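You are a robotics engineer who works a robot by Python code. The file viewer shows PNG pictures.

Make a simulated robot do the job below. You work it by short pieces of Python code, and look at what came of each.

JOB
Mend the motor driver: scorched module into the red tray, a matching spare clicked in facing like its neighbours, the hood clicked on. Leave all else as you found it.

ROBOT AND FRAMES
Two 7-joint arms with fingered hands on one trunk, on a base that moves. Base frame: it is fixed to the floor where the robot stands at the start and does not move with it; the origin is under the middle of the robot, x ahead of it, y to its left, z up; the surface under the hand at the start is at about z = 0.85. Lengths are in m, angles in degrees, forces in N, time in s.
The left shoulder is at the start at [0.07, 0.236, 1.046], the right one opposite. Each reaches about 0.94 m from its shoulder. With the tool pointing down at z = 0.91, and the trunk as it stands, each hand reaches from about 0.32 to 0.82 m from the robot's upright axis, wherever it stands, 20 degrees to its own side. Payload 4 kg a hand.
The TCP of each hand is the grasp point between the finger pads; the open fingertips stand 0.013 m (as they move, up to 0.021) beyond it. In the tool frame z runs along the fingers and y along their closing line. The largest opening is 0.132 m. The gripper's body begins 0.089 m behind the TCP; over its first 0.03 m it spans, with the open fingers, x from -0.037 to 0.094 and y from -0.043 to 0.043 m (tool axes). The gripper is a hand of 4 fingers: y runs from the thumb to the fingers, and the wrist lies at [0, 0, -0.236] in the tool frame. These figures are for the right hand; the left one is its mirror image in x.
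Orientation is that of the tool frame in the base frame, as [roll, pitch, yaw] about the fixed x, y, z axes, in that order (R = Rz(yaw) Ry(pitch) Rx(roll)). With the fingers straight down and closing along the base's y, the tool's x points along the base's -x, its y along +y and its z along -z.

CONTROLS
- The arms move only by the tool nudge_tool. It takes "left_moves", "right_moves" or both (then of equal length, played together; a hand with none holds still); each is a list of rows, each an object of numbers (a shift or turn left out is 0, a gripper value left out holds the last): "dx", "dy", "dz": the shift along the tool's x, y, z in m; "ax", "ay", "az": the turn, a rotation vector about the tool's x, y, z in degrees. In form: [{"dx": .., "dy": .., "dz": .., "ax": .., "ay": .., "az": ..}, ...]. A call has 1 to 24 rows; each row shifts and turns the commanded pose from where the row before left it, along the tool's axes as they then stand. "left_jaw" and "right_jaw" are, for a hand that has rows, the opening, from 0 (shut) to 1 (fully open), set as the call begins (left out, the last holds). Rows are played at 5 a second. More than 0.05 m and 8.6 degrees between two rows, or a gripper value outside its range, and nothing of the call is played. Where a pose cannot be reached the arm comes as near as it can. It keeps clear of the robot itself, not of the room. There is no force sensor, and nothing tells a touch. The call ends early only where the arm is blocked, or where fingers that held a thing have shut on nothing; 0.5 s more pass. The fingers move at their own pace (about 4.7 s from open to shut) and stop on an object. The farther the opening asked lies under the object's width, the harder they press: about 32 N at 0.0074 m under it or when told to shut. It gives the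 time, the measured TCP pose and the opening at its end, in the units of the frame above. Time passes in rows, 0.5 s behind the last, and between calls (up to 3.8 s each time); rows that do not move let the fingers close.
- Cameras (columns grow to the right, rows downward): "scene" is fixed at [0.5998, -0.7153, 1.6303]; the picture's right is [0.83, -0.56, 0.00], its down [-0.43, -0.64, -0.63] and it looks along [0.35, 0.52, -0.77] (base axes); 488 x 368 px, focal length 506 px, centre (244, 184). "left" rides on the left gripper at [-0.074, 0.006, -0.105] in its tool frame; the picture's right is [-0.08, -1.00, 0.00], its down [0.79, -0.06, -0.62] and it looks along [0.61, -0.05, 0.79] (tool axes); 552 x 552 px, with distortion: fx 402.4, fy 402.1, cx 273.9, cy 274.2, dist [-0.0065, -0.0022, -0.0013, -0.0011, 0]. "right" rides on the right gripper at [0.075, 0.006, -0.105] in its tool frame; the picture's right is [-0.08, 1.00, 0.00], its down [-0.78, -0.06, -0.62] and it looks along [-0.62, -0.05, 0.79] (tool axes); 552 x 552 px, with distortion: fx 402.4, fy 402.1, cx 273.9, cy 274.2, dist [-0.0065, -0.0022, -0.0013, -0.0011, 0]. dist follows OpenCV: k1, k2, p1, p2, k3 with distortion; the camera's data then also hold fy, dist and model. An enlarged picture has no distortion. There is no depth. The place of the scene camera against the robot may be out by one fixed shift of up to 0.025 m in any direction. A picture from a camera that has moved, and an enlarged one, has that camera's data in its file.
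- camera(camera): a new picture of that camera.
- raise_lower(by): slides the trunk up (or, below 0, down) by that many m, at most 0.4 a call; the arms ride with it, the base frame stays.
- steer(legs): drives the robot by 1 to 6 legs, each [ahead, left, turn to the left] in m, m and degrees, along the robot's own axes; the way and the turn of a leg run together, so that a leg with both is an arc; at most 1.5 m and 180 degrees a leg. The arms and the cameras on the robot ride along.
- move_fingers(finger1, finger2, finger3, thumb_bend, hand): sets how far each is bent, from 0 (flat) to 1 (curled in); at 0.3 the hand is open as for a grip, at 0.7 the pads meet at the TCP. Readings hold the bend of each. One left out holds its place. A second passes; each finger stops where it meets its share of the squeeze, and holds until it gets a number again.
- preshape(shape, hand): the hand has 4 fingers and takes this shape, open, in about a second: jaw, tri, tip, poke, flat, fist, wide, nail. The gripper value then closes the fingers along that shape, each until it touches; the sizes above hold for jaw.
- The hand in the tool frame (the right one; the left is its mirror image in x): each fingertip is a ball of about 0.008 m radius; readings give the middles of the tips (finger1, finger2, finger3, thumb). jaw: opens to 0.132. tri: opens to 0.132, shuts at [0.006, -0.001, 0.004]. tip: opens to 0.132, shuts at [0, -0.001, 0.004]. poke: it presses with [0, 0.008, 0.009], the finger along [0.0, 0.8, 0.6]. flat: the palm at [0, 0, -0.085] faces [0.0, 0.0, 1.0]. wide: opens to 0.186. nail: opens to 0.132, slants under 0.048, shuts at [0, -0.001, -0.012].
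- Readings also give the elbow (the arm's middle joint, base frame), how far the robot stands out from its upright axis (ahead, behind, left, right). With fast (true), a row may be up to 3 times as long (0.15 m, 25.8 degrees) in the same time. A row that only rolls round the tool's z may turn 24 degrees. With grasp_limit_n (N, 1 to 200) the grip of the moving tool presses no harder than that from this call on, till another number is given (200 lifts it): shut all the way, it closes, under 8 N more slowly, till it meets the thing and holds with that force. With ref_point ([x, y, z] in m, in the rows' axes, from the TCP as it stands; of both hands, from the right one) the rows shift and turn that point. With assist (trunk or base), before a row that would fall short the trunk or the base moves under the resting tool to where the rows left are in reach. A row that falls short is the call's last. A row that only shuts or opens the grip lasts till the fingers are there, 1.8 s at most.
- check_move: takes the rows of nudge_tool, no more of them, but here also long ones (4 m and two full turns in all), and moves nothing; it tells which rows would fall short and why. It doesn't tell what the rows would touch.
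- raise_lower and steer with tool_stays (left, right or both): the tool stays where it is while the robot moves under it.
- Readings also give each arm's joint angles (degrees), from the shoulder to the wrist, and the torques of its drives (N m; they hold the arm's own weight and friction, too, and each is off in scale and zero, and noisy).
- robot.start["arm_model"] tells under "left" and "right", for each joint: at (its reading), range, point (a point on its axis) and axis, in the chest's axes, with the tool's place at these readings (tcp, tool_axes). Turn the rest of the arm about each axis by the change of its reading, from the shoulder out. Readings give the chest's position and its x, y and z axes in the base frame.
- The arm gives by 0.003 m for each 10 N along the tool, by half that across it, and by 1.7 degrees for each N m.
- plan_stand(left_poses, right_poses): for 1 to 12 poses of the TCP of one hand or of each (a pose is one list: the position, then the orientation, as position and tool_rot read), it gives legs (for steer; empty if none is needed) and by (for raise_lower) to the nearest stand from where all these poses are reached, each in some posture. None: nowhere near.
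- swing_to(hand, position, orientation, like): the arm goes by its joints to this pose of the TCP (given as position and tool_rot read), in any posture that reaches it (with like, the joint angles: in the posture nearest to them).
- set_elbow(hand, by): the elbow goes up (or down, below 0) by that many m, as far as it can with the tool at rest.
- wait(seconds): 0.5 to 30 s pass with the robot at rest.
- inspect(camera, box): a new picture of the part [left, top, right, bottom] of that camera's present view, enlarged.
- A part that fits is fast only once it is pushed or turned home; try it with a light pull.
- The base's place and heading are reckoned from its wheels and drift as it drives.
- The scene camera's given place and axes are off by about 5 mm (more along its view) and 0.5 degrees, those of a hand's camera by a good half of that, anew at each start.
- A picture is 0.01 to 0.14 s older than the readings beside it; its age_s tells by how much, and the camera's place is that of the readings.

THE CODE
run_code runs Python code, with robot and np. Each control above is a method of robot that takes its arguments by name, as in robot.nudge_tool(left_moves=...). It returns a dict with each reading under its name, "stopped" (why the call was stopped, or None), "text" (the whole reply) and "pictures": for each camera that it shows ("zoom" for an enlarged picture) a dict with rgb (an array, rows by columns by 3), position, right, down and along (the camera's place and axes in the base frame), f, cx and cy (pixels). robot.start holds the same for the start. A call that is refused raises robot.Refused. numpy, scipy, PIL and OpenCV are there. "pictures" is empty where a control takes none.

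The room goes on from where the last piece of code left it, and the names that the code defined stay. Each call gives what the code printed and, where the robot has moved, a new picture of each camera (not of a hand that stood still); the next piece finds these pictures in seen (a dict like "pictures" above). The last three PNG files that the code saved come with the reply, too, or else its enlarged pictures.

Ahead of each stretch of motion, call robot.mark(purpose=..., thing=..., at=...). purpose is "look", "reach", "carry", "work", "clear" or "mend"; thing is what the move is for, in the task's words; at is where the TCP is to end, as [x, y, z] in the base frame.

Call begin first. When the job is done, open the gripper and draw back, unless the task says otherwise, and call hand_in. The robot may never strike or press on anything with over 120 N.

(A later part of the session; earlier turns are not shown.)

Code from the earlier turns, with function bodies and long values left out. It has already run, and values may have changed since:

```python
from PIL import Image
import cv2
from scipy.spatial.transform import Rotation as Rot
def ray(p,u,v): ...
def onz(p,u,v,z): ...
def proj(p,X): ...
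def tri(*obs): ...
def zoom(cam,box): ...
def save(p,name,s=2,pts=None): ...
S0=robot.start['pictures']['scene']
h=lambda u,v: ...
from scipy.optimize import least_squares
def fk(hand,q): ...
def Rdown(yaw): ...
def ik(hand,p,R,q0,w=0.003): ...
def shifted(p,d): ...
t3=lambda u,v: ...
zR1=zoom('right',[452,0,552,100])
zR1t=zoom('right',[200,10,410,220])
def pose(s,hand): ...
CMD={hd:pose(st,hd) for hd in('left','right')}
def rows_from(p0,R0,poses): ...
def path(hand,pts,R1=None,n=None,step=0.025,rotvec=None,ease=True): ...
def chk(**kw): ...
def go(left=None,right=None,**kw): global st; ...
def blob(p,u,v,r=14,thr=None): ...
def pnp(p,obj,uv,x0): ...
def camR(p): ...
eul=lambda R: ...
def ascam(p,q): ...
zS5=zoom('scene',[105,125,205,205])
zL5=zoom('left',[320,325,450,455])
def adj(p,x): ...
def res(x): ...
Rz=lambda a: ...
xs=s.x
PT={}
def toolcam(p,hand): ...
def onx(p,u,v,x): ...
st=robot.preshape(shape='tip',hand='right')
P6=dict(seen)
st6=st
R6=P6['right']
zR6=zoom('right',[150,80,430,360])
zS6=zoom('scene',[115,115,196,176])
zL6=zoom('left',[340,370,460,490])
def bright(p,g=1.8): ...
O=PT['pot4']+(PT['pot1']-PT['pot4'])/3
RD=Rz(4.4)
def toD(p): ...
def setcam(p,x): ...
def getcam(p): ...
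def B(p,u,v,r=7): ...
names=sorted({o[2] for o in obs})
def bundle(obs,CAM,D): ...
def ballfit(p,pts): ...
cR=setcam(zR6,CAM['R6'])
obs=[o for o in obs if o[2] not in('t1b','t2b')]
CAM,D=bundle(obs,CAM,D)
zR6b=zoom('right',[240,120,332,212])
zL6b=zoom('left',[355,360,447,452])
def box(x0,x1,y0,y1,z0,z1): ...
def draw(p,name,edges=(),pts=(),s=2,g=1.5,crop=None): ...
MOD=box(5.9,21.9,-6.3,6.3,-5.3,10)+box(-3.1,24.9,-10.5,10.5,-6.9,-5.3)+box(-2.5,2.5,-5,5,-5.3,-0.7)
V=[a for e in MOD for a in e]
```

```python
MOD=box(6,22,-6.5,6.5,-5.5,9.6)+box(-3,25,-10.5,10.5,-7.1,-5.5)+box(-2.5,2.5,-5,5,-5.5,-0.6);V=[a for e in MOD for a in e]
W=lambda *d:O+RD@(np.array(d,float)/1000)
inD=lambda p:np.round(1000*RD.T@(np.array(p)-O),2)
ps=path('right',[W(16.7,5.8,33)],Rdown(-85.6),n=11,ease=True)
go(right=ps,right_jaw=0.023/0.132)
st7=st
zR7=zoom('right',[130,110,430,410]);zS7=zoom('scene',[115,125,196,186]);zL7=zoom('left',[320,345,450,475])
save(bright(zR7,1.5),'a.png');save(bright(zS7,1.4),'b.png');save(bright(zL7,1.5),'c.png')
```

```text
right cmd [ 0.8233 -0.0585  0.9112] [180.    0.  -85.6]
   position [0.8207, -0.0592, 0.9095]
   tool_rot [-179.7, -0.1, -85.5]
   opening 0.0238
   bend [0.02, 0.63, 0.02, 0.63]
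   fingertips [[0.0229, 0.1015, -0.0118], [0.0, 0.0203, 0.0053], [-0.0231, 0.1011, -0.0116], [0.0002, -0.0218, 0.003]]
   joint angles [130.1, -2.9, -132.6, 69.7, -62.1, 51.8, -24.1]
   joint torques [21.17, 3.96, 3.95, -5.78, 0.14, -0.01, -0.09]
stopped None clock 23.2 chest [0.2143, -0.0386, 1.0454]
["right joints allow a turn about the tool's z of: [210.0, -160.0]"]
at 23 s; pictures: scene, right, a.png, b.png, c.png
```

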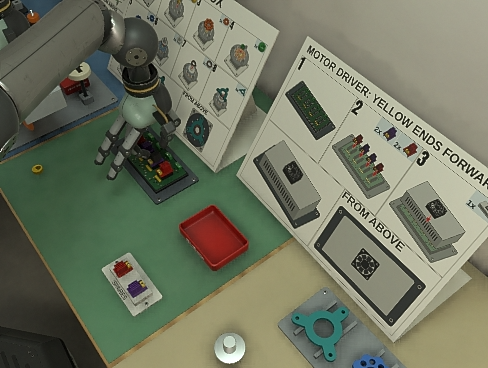

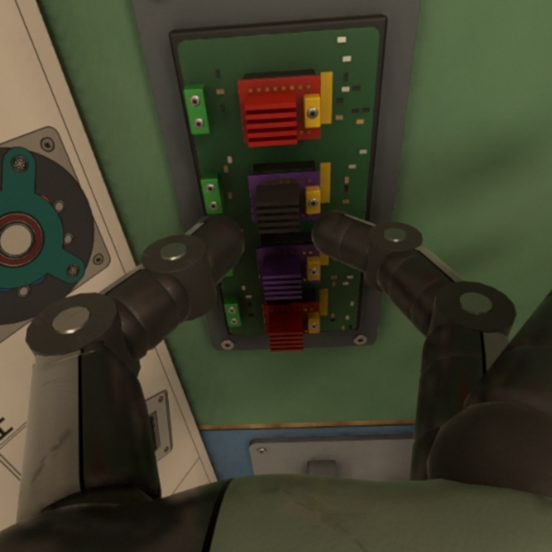

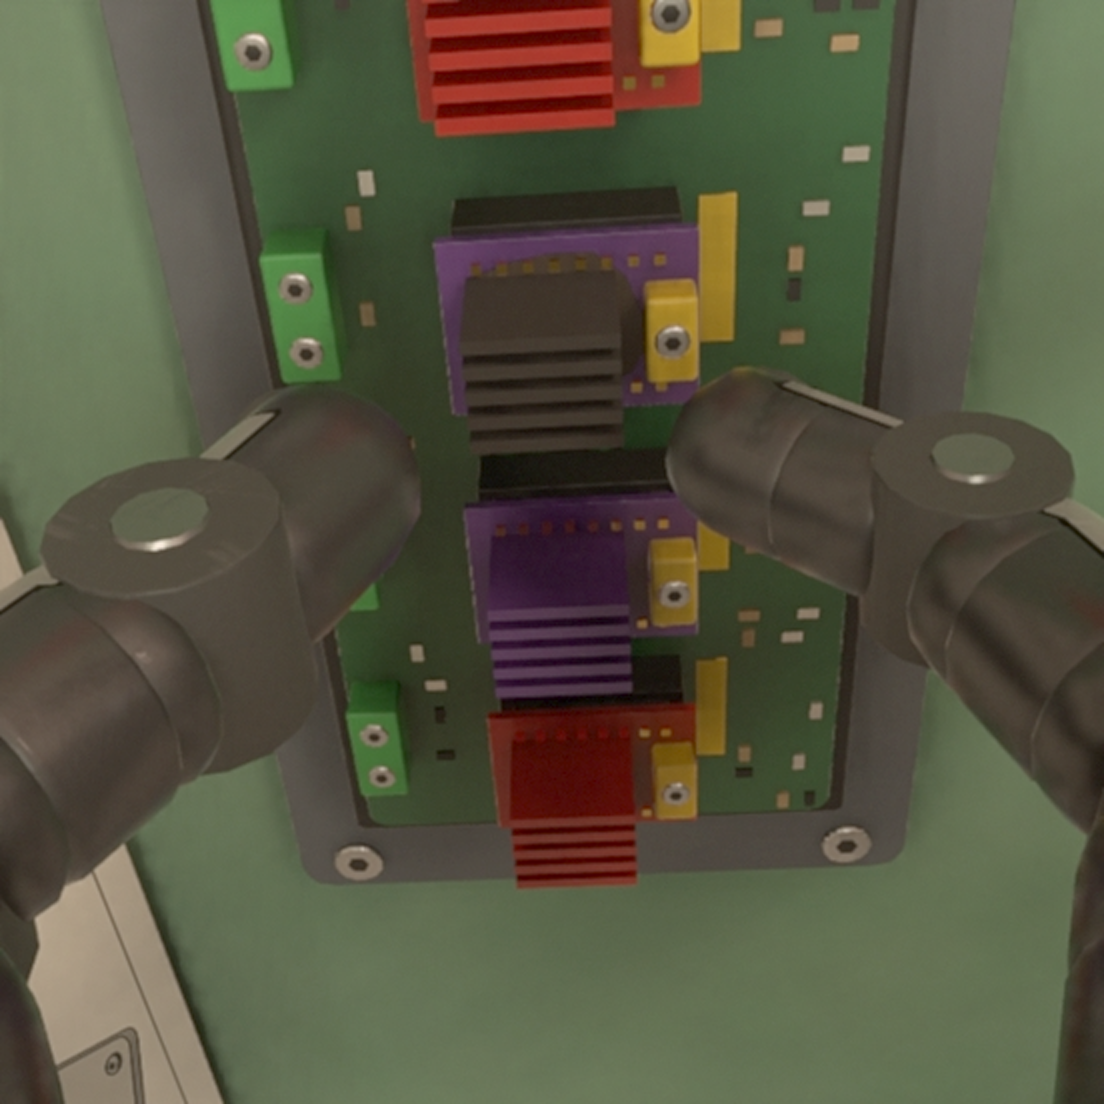

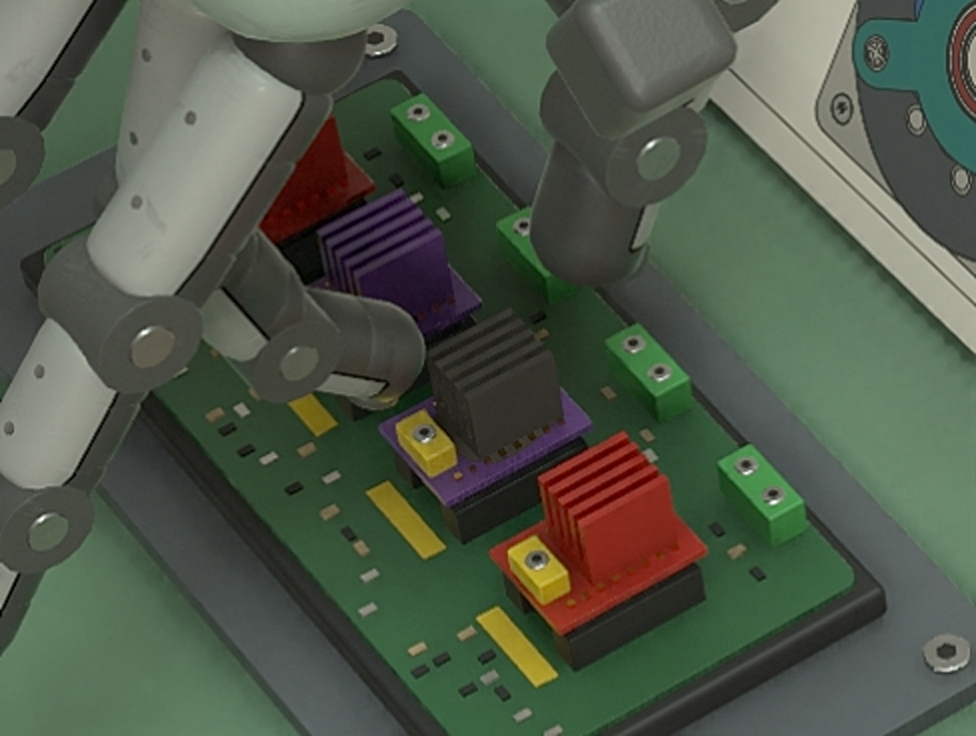

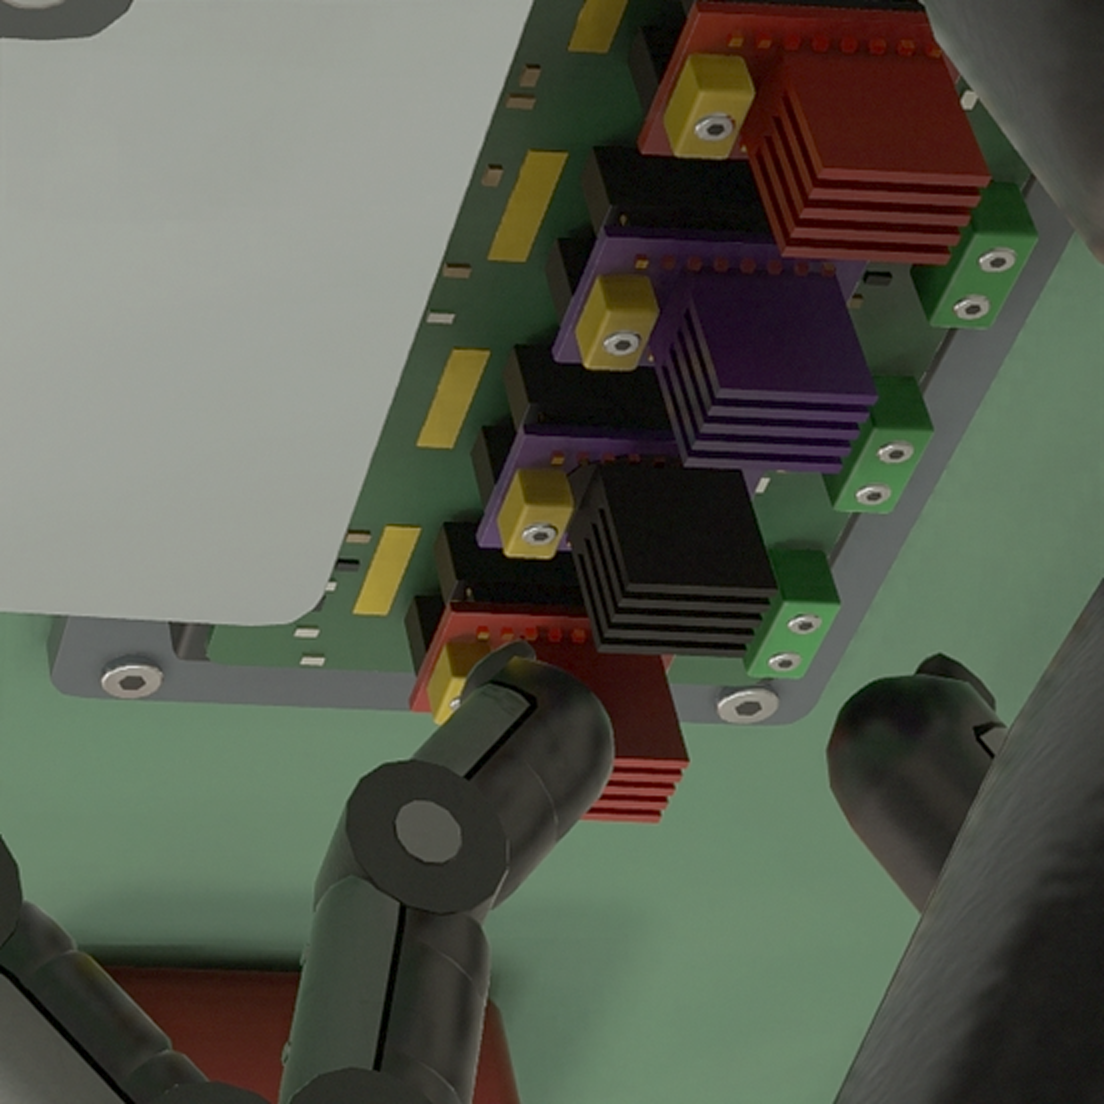

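```python
for i,n in enumerate('1234'):
    D['p'+n]=np.array([0,.034*(2-i),0]);D['t'+n+'a']=np.array([.04132,.034*(2-i)+.004,-.00972]);D['t'+n+'b']=np.array([.04132,.034*(2-i)-.004,-.00972])
def locate(p,uvs,x0=None,half=True,quiet=False):
    if x0 is None:x0=getcam(toD(p))
    f=lambda x:np.concatenate([proj(setcam(p,x),D[n])-np.array(h(*uv) if half else uv) for n,uv in uvs.items()])
    s=least_squares(f,x0,x_scale=1e-3)
    if not quiet:print('locate rms',round(float(np.sqrt(np.mean(s.fun**2))),2),len(uvs))
    return setcam(p,s.x)
cR7=locate(zR7,dict(p4=(670,13),p3=(672,342),p2=(675,594),p1=(675,794),t4a=(253,52),t3b=(295,289),t3a=(306,354),t1b=(374,735),t1a=(381,777),sC=(359,863),sD=(847,845)))
cL7=locate(zL7,dict(p1=(715,129),p2=(621,344),p3=(539,535),sA=(131,682),sB=(748,707),t2a=(996,261),t2b=(971,308),t3a=(895,453),t3b=(873,495),t4a=(804,624),t4b=(784,662)))
cS7=setcam(zS7,CAM['S']);print([2*proj(cS7,D[n])+.5 for n in('p3','p4','t3a')])
def ballcentre(cam,pts):
    a,s_=ballfit(cam,pts);return (cam,*proj(cam,cam['position']+a)),s_
def ball(views):
    def f(x):
        o=[]
        for cam,pts in views:
            for uv in pts:
                oo,d=ray(cam,*h(*uv));v=x[:3]-oo;o.append(np.linalg.norm(v-d*(v@d))-x[3])
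        return np.array(o)*1000
    X=tri(*[ballcentre(*v)[0] for v in views])[0]
    s=least_squares(f,np.r_[X,.008],x_scale=1e-3);return s.x,np.abs(s.fun).max()
F7=ball([(cR7,[(740,370),(700,393),(675,425),(666,462),(676,497),(700,524)]),(cL7,[(550,664),(580,680),(603,708),(613,745),(604,780)]),(cS7,[(400,308),(418,326),(425,350),(419,378),(403,395)])])
T7=ball([(cR7,[(300,388),(335,390),(370,402),(400,430),(417,465),(420,500),(408,535)]),(cL7,[(900,676),(870,685),(843,708),(828,745),(831,785)]),(cS7,[(531,235),(540,262),(560,280),(585,287),(610,283)])])
print(1000*F7[0],F7[1]);print(1000*T7[0],T7[1])
print('hub',1000*tri((cR7,*h(972,457)),(cS7,*h(299,362)))[0],1000*tri((cR7,*h(160,517)),(cS7,*h(658,158)))[0])
print('reading',inD(st['right_position']),'cmd',inD(CMD['right'][0]))
g=getcam(toD(zR7));print(1000*(cR7['position']-g[:3]),np.degrees((Rot.from_matrix(camR(cR7))*Rot.from_rotvec(g[3:]).inv()).as_rotvec()))
```

```text
locate rms 0.22 11
locate rms 0.15 11
[array([423.577 , 432.7358]), array([535.7721, 558.9512]), array([632.5533, 343.9047])]
[-6.0492 -0.6581 24.0902  8.108 ] 0.403433382596032
[34.7246 -0.478  25.7985  9.3441] 0.1341813364582438
hub [-21.7188  -9.09    39.3546] [ 43.2185 -11.6239  45.8783]
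reading [14.04  5.35 31.31] cmd [16.7  5.8 33. ]
[ 0.7133 -4.823   4.494 ] [ 0.0126 -0.2496  0.4797]
at 23 s; pictures: none, as the robot has not moved
```

```python
def rel(hand,*d): return CMD[hand][0]+RD@(np.array(d,float)/1000)
go(right=path('right',[rel('right',0.25,0.55,-16.8)],n=3))
go(right=[CMD['right']],right_jaw=0.0,grasp_limit_n=32)
st8=st
zR8=zoom('right',[130,110,430,410]);zS8=zoom('scene',[115,125,196,186]);zL8=zoom('left',[320,345,450,475])
save(bright(zR8,1.5),'a.png');save(bright(zS8,1.4),'b.png');save(bright(zL8,1.5),'c.png')
```

```text
right cmd [ 0.8235 -0.058   0.8944] [180.    0.  -85.6]
   position [0.8227, -0.0584, 0.8935]
   tool_rot [-179.8, 0.0, -85.8]
   opening 0.0238
   bend [0.02, 0.63, 0.02, 0.63]
   fingertips [[0.0229, 0.1015, -0.0118], [0.0, 0.0203, 0.0053], [-0.0231, 0.1011, -0.0116], [0.0002, -0.0218, 0.003]]
   joint angles [128.5, -2.5, -131.9, 70.6, -61.5, 49.6, -22.7]
   joint torques [21.41, 4.21, 4.61, -5.67, 0.18, -0.04, -0.11]
stopped None clock 24.1 chest [0.2143, -0.0387, 1.0455]
["right joints allow a turn about the tool's z of: [210.0, -160.0]"]
right cmd [ 0.8235 -0.058   0.8944] [180.    0.  -85.6]
   position [0.8225, -0.0585, 0.8935]
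   tool_rot [-179.9, -0.1, -85.8]
   opening 0.0154
   bend [0.09, 0.62, 0.09, 0.67]
   fingertips [[0.0233, 0.0944, -0.0051], [0.0002, 0.0202, 0.007], [-0.0224, 0.0953, -0.0051], [0.0003, -0.0073, -0.0019]]
   joint angles [128.4, -2.6, -132.0, 70.4, -61.5, 49.8, -22.8]
   joint torques [21.2, 3.97, 4.44, -6.14, 0.24, -0.42, -0.09]
stopped None clock 25.4 chest [0.2141, -0.0387, 1.0455]
["right joints allow a turn about the tool's z of: [210.0, -160.0]"]
at 25 s; pictures: scene, right, a.png, b.png, c.png
```

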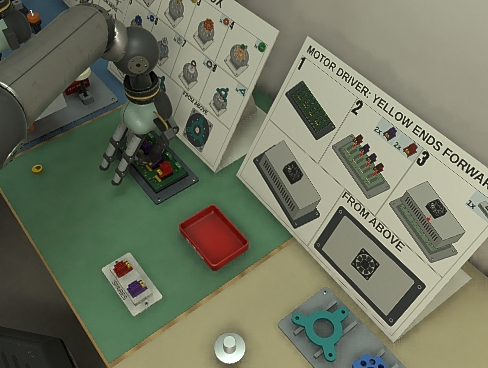

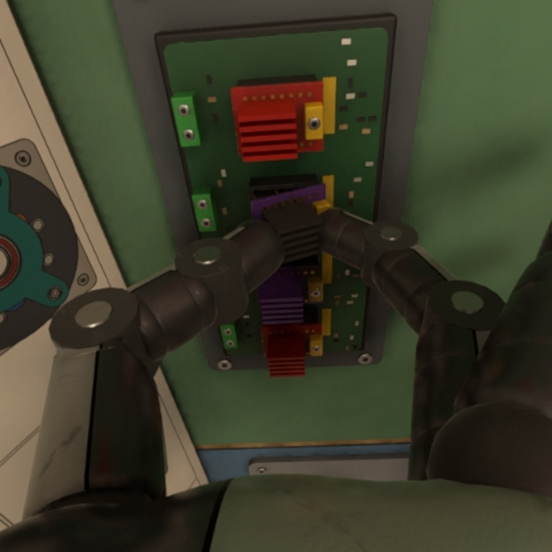

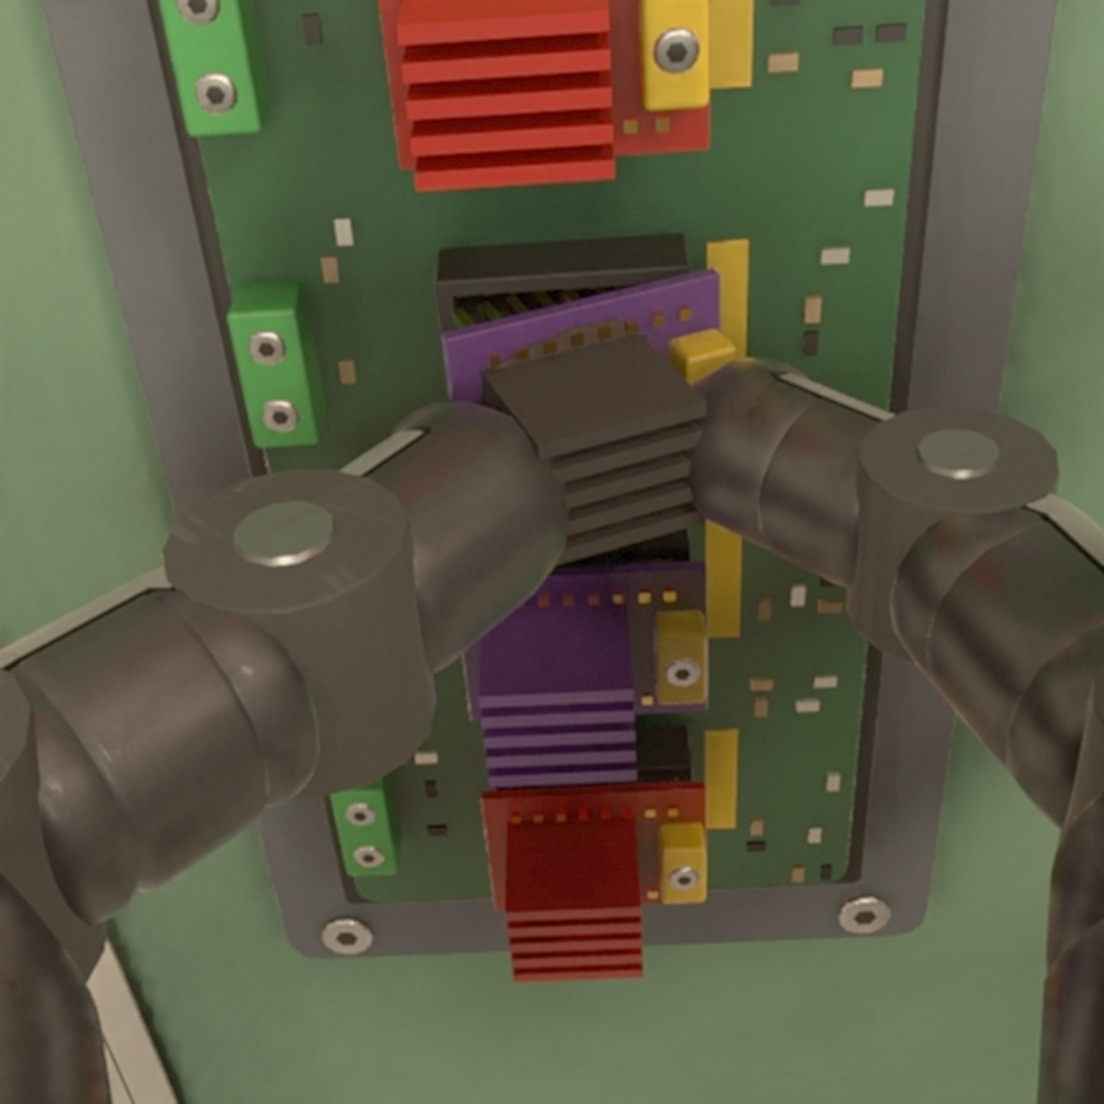

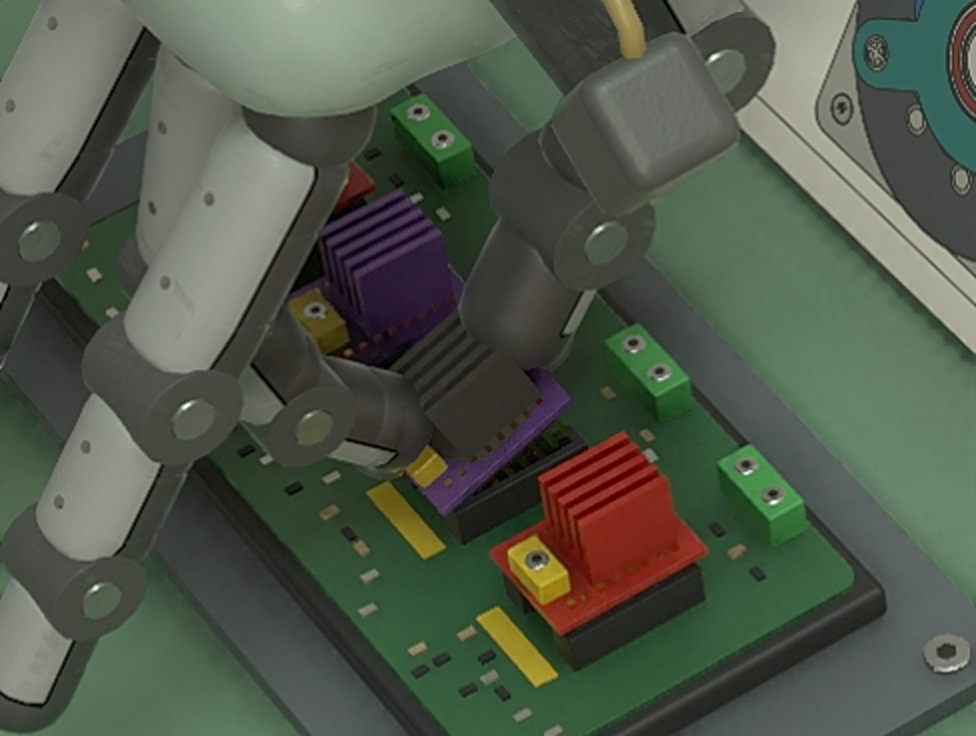

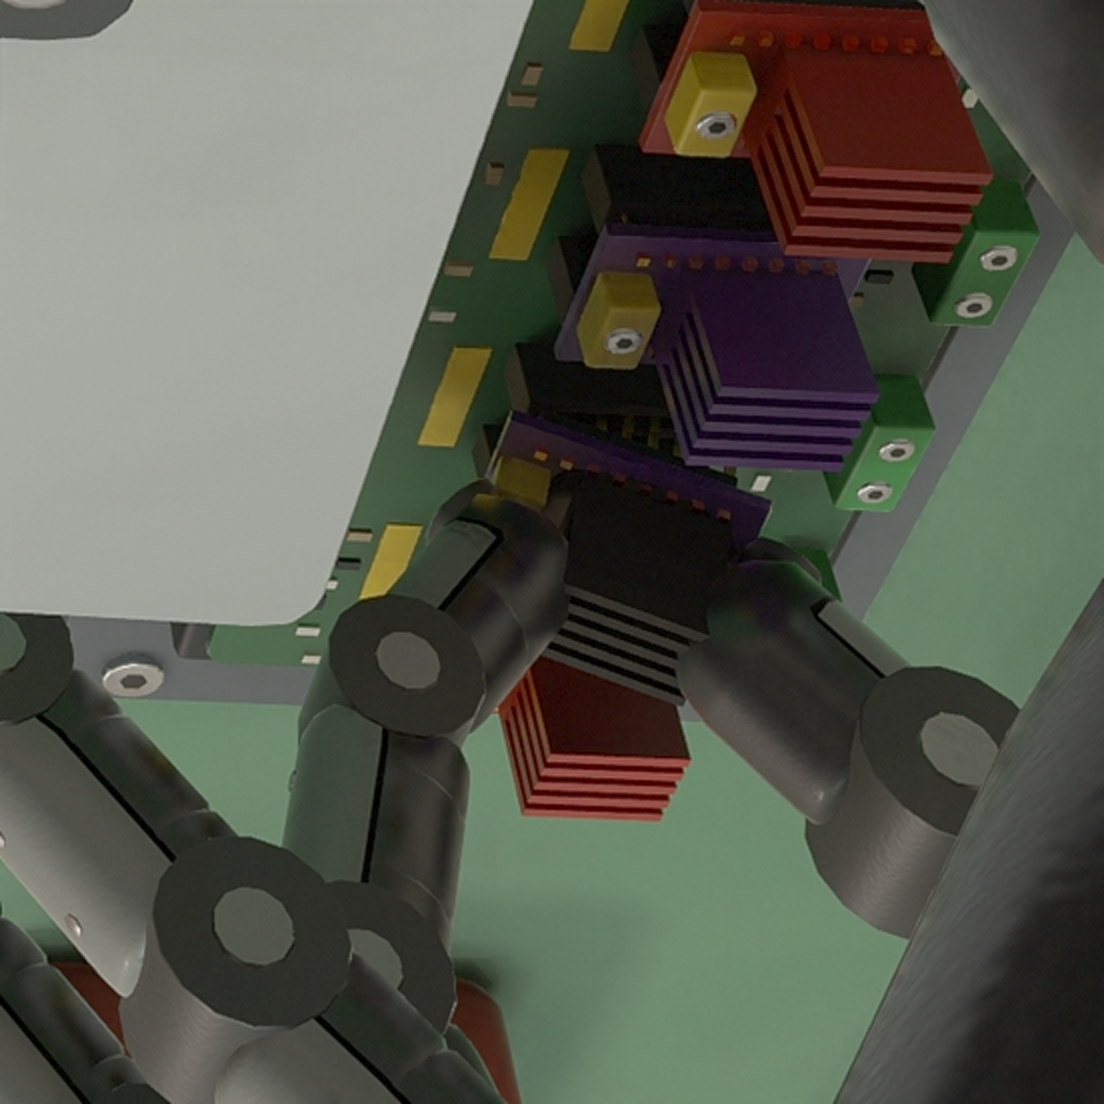

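```python
G8=CMD['right']
robot.mark(purpose='work',thing='scorched module',at=[float(v) for v in rel('right',0,0,32)])
p0,R0_=CMD['right']
go(right=[(p0+[0,0,d],R0_) for d in(0.002,0.005,0.010,0.017,0.025,0.032)])
st9=st
zR9=zoom('right',[130,80,430,380]);zS9=zoom('scene',[115,125,196,186]);zL9=zoom('left',[320,360,450,490])
save(bright(zR9,1.7),'a.png');save(bright(zS9,1.6),'b.png');save(bright(zL9,1.7),'c.png')
```

```text
right cmd [ 0.8235 -0.058   0.9264] [180.    0.  -85.6]
   position [0.8219, -0.0597, 0.9264]
   tool_rot [-179.7, 0.0, -85.8]
   opening 0.0144
   bend [0.25, 0.63, 0.25, 0.67]
   fingertips [[0.023, 0.0789, 0.0039], [0.0, 0.0196, 0.0069], [-0.0232, 0.0785, 0.004], [0.0002, -0.0079, -0.0007]]
   joint angles [131.4, -3.8, -133.1, 68.2, -63.1, 54.1, -25.1]
   joint torques [20.17, 3.6, 3.62, -6.33, 0.14, 0.1, -0.17]
stopped None clock 27.1 chest [0.2141, -0.0387, 1.0455]
["right joints allow a turn about the tool's z of: [210.0, -160.0]"]
at 27 s; pictures: scene, right, a.png, b.png, c.png
```

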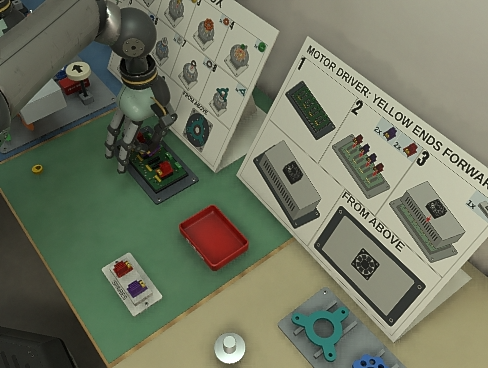

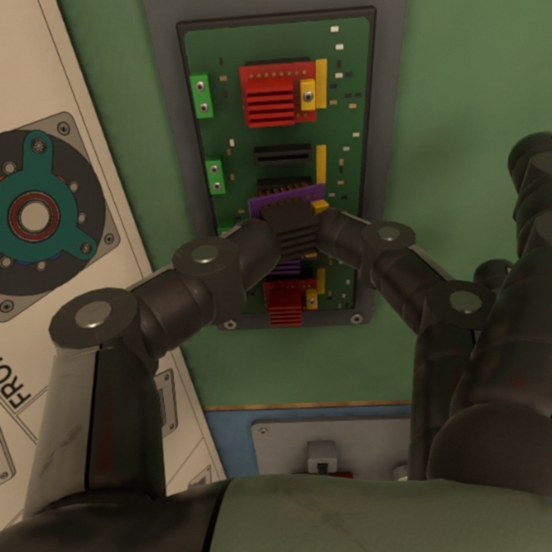

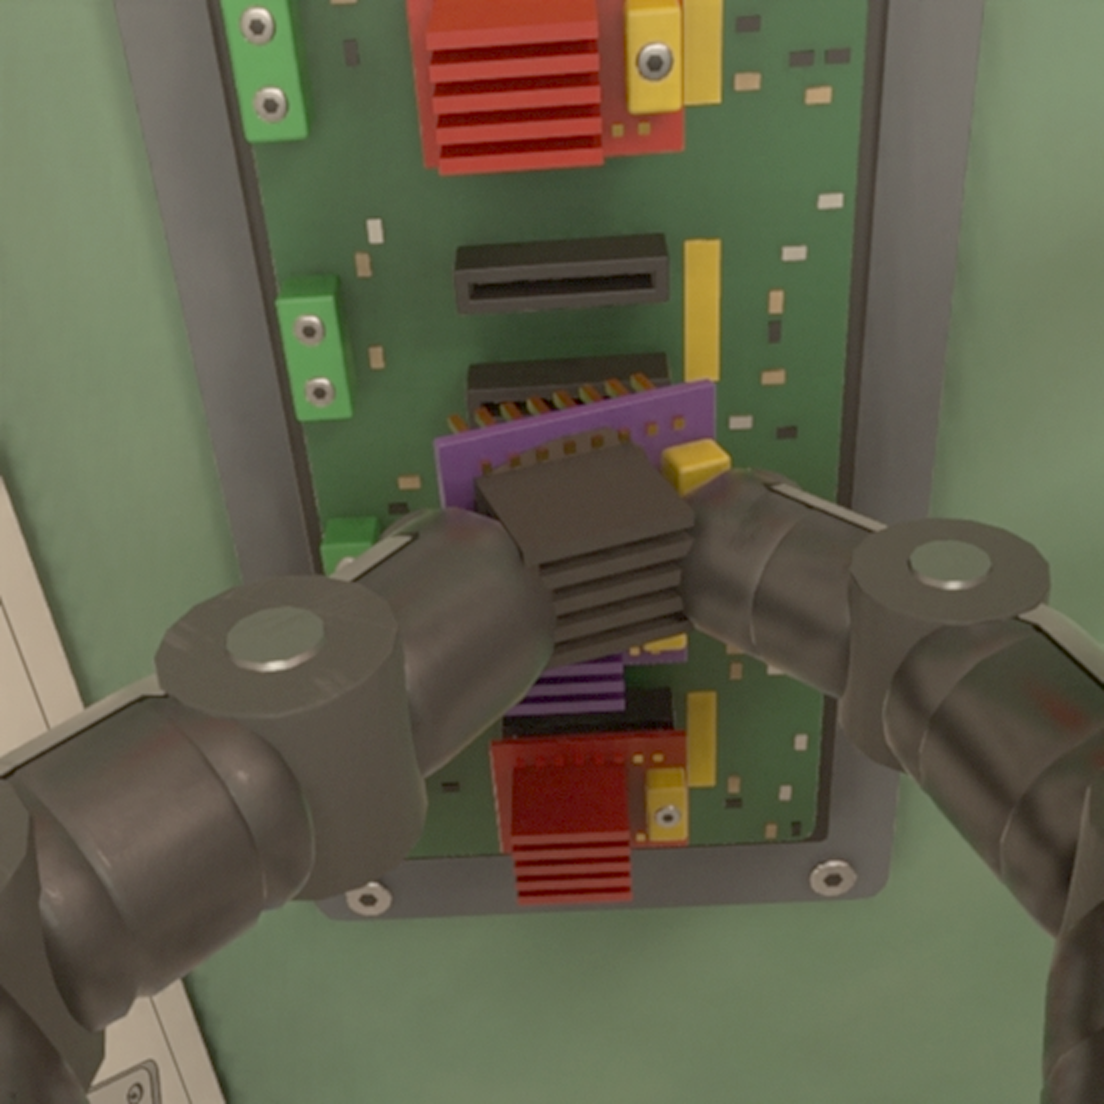

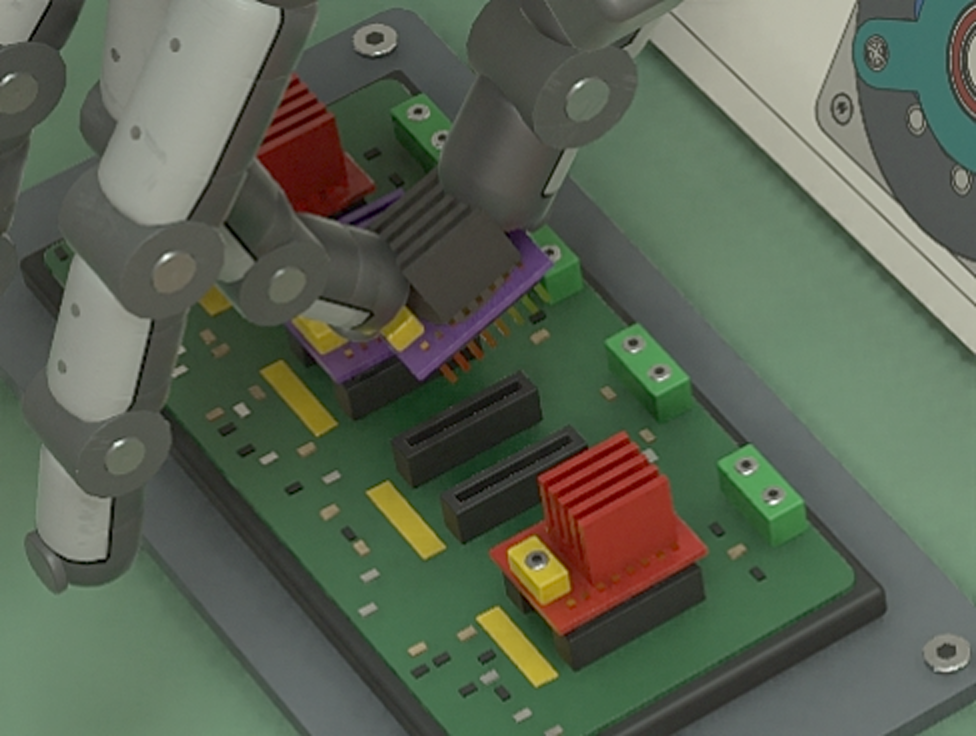

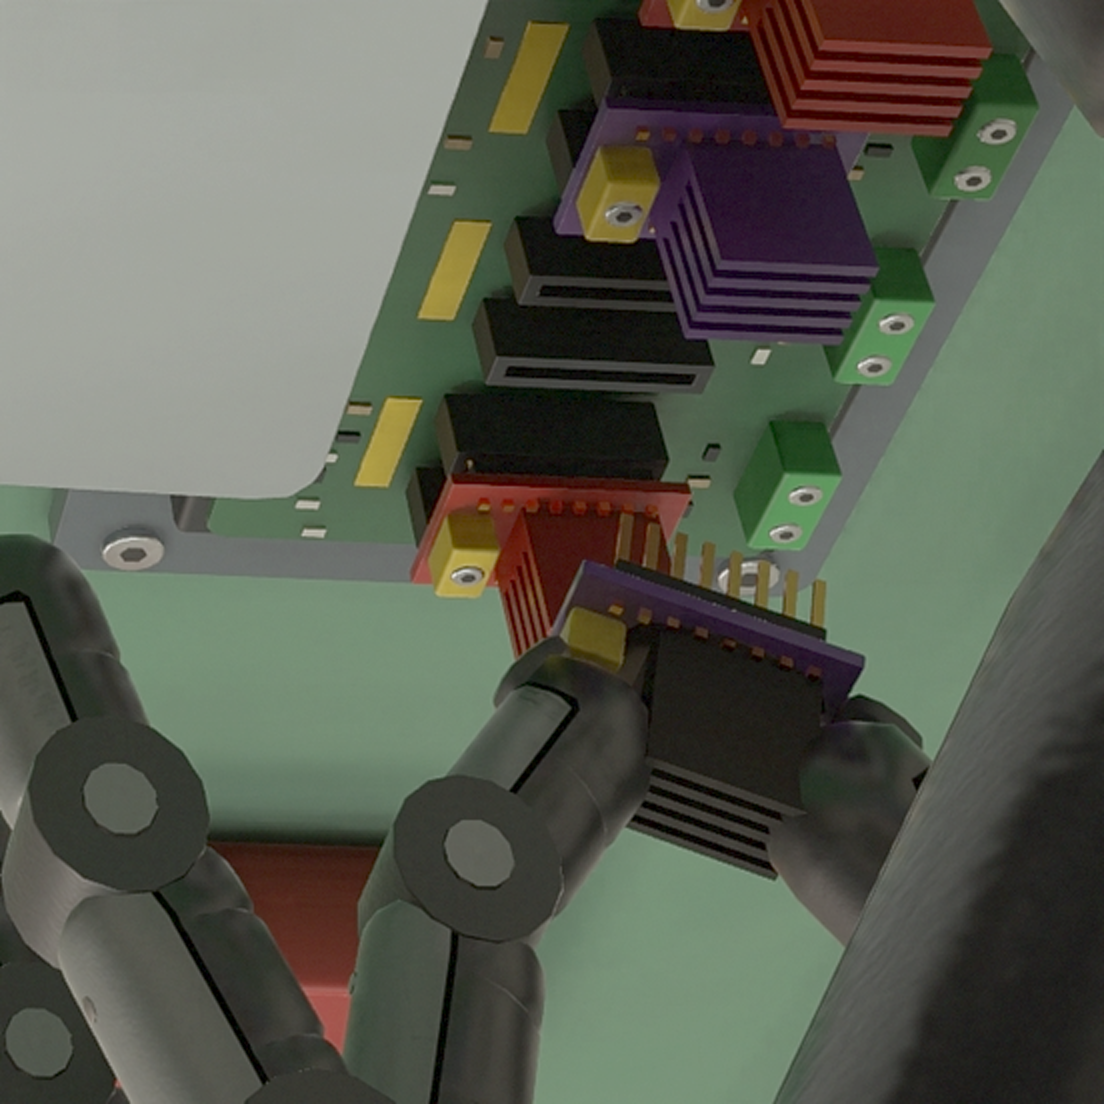

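```python
cR9=locate(zR9,dict(p4=(654,62),p1=(667,817),t4a=(271,104),t4b=(257,25),t3b=(309,330),t3a=(319,392),sC=(369,898),sD=(833,879)))
cL9=locate(zL9,dict(p2=(624,215),p4=(468,576),sA=(133,553),t2a=(998,132),t2b=(973,179),t3a=(897,324),t3b=(875,366),t4a=(805,495),t4b=(786,533)))
cS9=setcam(zS9,CAM['S'])
print('socket',[np.round(1000*tri((cR9,*h(*a)),(cL9,*h(*b)))[0],2) for a,b in[((668,256),(486,386)),((454,271),(701,392)),((666,235),(474,326))]])
print('slot',[np.round(1000*onz(cR9,*h(*a),-.0093),2) for a in[(472,283),(652,272),(653,287),(473,298)]])
def modfit(ob,x0=np.zeros(6)):
    def f(x):
        R=Rot.from_rotvec(x[3:]).as_matrix()
        return np.concatenate([(proj(c,x[:3]+R@(np.array(P)/1000))-np.array(h(*uv))) for c,P,uv in ob])
    s=least_squares(f,x0,x_scale=1e-3);R=Rot.from_rotvec(s.x[3:]).as_matrix()
    print('module t',np.round(1000*s.x[:3],2),'rpy',np.round(eul(R),2),'rms',round(float(np.sqrt(np.mean(s.fun**2))),2),'max',round(float(np.abs(s.fun).max()),2))
    return s.x[:3],R
t,Rm=modfit([(cR9,(-3,-10.5,-5.5),(716,386)),(cR9,(25,-10.5,-5.5),(440,444)),(cR9,(6,-6.5,9.6),(693,517)),(cR9,(22,-6.5,9.6),(522,556)),(cL9,(-3,10.5,-7.1),(584,561)),(cL9,(25,10.5,-7.1),(864,657)),(cL9,(22,-6.5,9.6),(774,880)),(cS9,(-3,-10.5,-5.5),(417,371)),(cS9,(25,-10.5,-5.5),(550,259))])
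print('pin tips (module frame)',[np.round(1000*Rm.T@(tri((cR9,*h(*a)),(cS9,*h(*b)))[0]-t),2) for a,b in[((634,378),(453,380)),((452,419),(550,302))]])
zS9t=zoom('scene',[170,198,260,278]);zL9t=zoom('left',[295,440,395,540]);save(zS9t,'a.png');save(bright(zL9t),'b.png');save(zR1t,'c.png')
```

```text
locate rms 0.19 8
locate rms 0.15 9
socket [array([ -1.66, -10.42,  -9.28]), array([ 23.17, -10.17,  -9.54]), array([ -1.72, -10.05, -16.86])]
slot [array([21.23, -8.67, -9.3 ]), array([ 0.23, -8.63, -9.3 ]), array([ 0.15, -6.82, -9.3 ]), array([21.29, -6.85, -9.3 ])]
module t [-3.18 -0.35 32.26] rpy [ -0.26 -19.07  -0.15] rms 0.95 max 2.25
pin tips (module frame) [array([  1.37,  -7.59, -16.24]), array([ 20.95,  -7.32, -16.81])]
at 27 s; pictures: a.png, b.png, c.png
```

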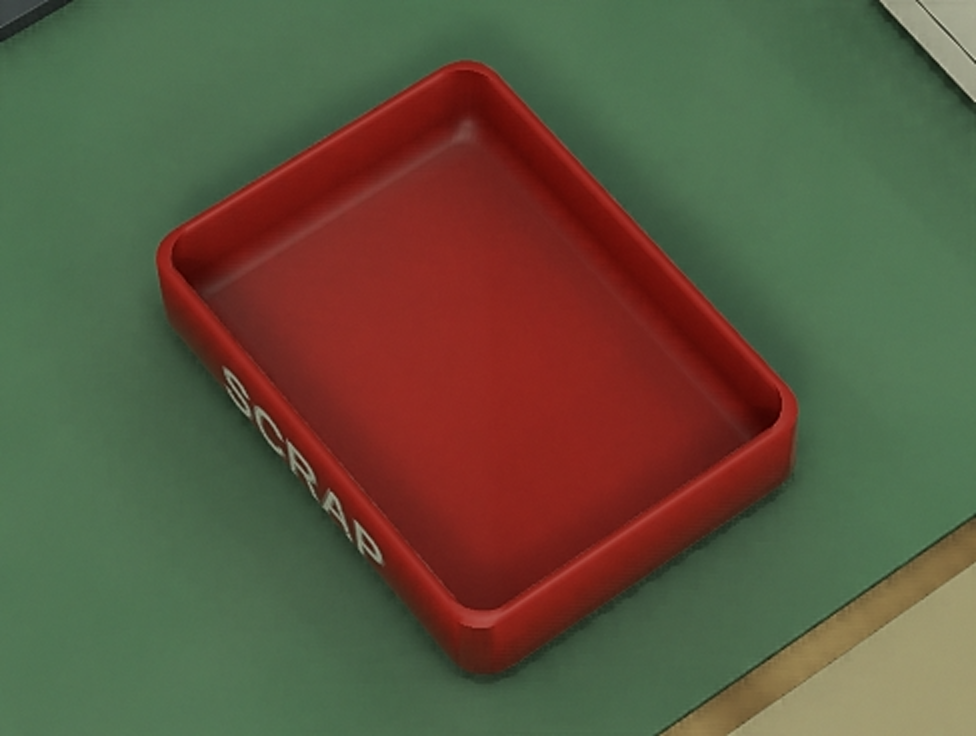

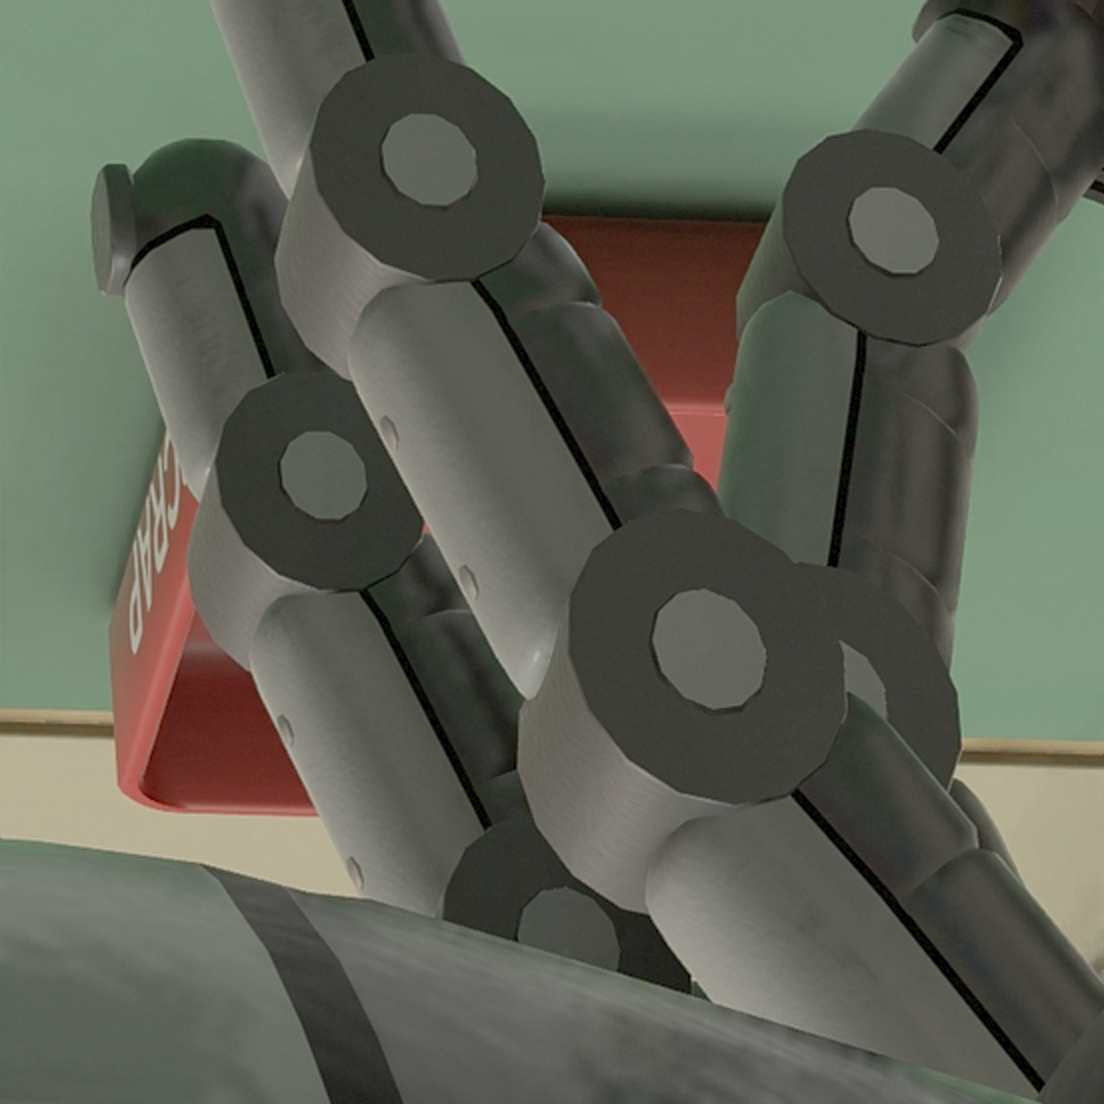

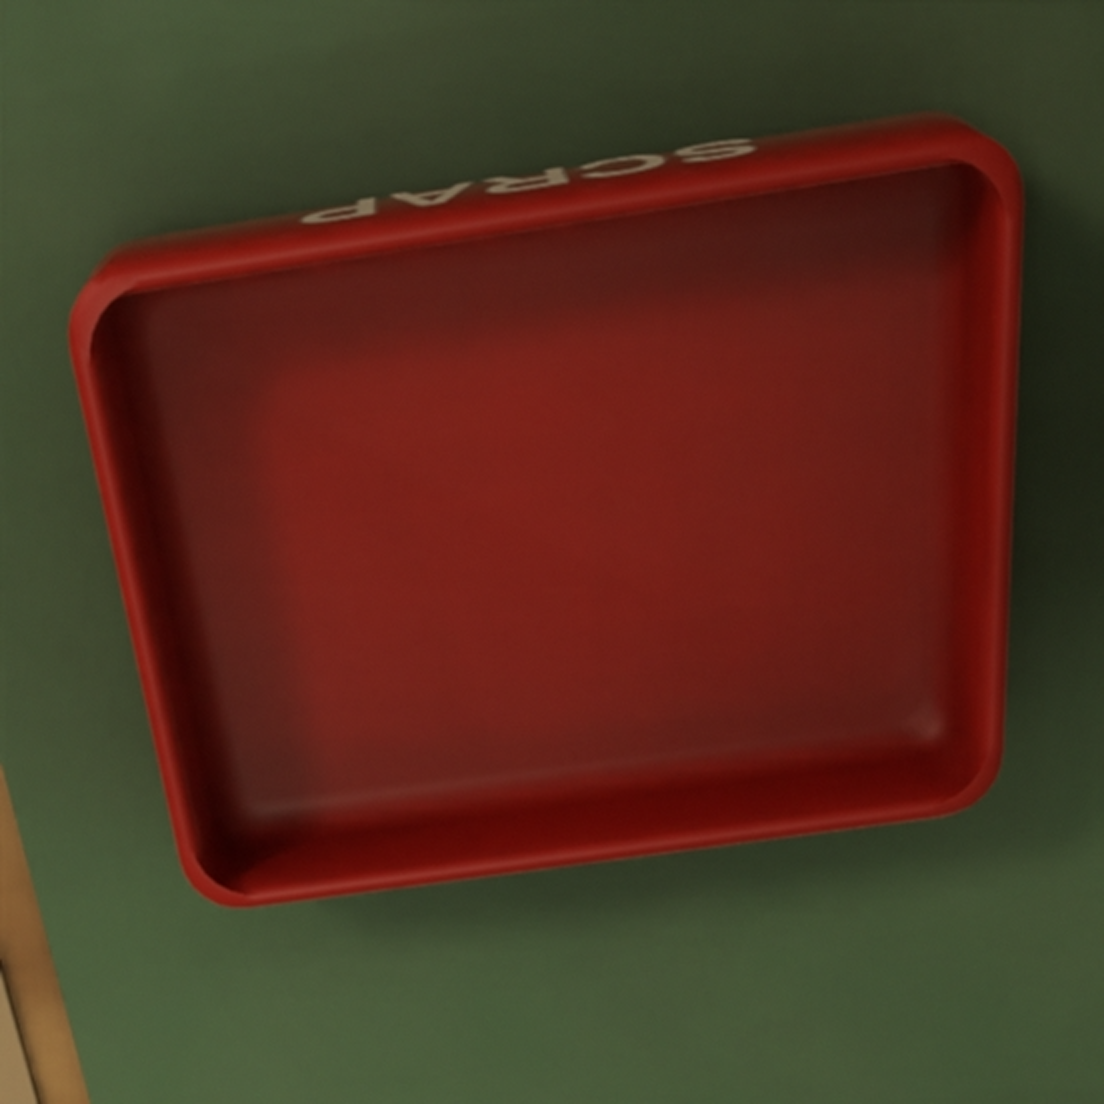

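```python
cSt=setcam(zS9t,CAM['S'])
cR1=toD(zR1t);cR1['position']=cR1['position']+np.array([0,-.005,.0046])
print('R1 screw check',1000*onz(setcam(zR1,getcam(cR1)),*h(800,305),-.0244))
for a,b in[((166,250),(995,165)),((467,64),(985,795)),((791,406),(205,893)),((474,620),(90,295))]:
    X,e=tri((cSt,*h(*a)),(cR1,*h(*b)));print(np.round(1000*X,1),round(1000*e[0],1))
print(tri((cSt,*h(474,620)),(setcam(zL9t,getcam(cL9)),*h(132,800))))
top=onz(cSt,*h(475,627),-.008)
for z in(-.026,-.028,-.03):print(z,top,onz(cSt,*h(481,676),z))
print('peg disc',inD(O+RD@onz(setcam(S0,CAM['S']),229,349,-.02)),O+RD@onz(setcam(S0,CAM['S']),229,349,-.02))
pin=t+Rm@np.array([1.2,7.6,-16.4])/1000;print('lowest pin',1000*pin,'cmd',inD(CMD['right'][0]))
```

```text
R1 screw check [-27.157 -69.147 -24.4  ]
[ -33.2 -152.7  -15.5] 0.0
[  40.3 -152.9  -13.3] 1.2
[  38.3 -259.    -9.5] 0.3
[ -35.5 -257.8  -12.9] 0.5
(array([-0.0365, -0.2598, -0.009 ]), [0.00032724470117457486, 0.000327244701174557])
-0.026 [-0.0372 -0.2616 -0.008 ] [-0.0368 -0.2618 -0.026 ]
-0.028 [-0.0372 -0.2616 -0.008 ] [-0.0362 -0.2609 -0.028 ]
-0.03 [-0.0372 -0.2616 -0.008 ] [-0.0356 -0.2599 -0.03  ]
peg disc [ -99.54 -387.11  -20.  ] [ 0.7376 -0.4592  0.8582]
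lowest pin [ 3.345   7.1553 17.1171] cmd [16.95  6.35 48.2 ]
at 27 s; pictures: none, as the robot has not moved
```

```python
robot.mark(purpose='carry',thing='scorched module',at=[float(v) for v in W(4,-203,6)])
ps=path('right',[W(12,-70,56),W(4,-195,52),W(4,-203,16)],Rdown(204.4),n=12)
go(right=ps,grasp_limit_n=8)
st10=st
zR10=zoom('right',[130,80,430,380]);zL10=zoom('left',[295,440,395,540])
save(bright(zR10,1.7),'a.png');save(bright(zL10,1.7),'c.png')
```

```text
right cmd [ 0.8267 -0.2677  0.8942] [ 180.     0.  -155.6]
   position [0.8262, -0.269, 0.8943]
   tool_rot [179.9, -0.1, -155.5]
   opening 0.0148
   bend [0.27, 0.65, 0.27, 0.66]
   fingertips [[0.0229, 0.0766, 0.0045], [-0.0009, 0.0162, 0.0045], [-0.0231, 0.0773, 0.0041], [-0.0004, -0.0154, 0.004]]
   joint angles [127.5, 23.6, -129.7, 78.0, -75.7, 37.6, 22.7]
   joint torques [20.6, -2.79, 6.44, -4.54, 0.07, 0.11, -0.18]
stopped None clock 30.6 chest [0.2151, -0.0392, 1.0461]
["right joints allow a turn about the tool's z of: [150.0, -200.0]"]
at 31 s; pictures: scene, right, a.png, c.png
```

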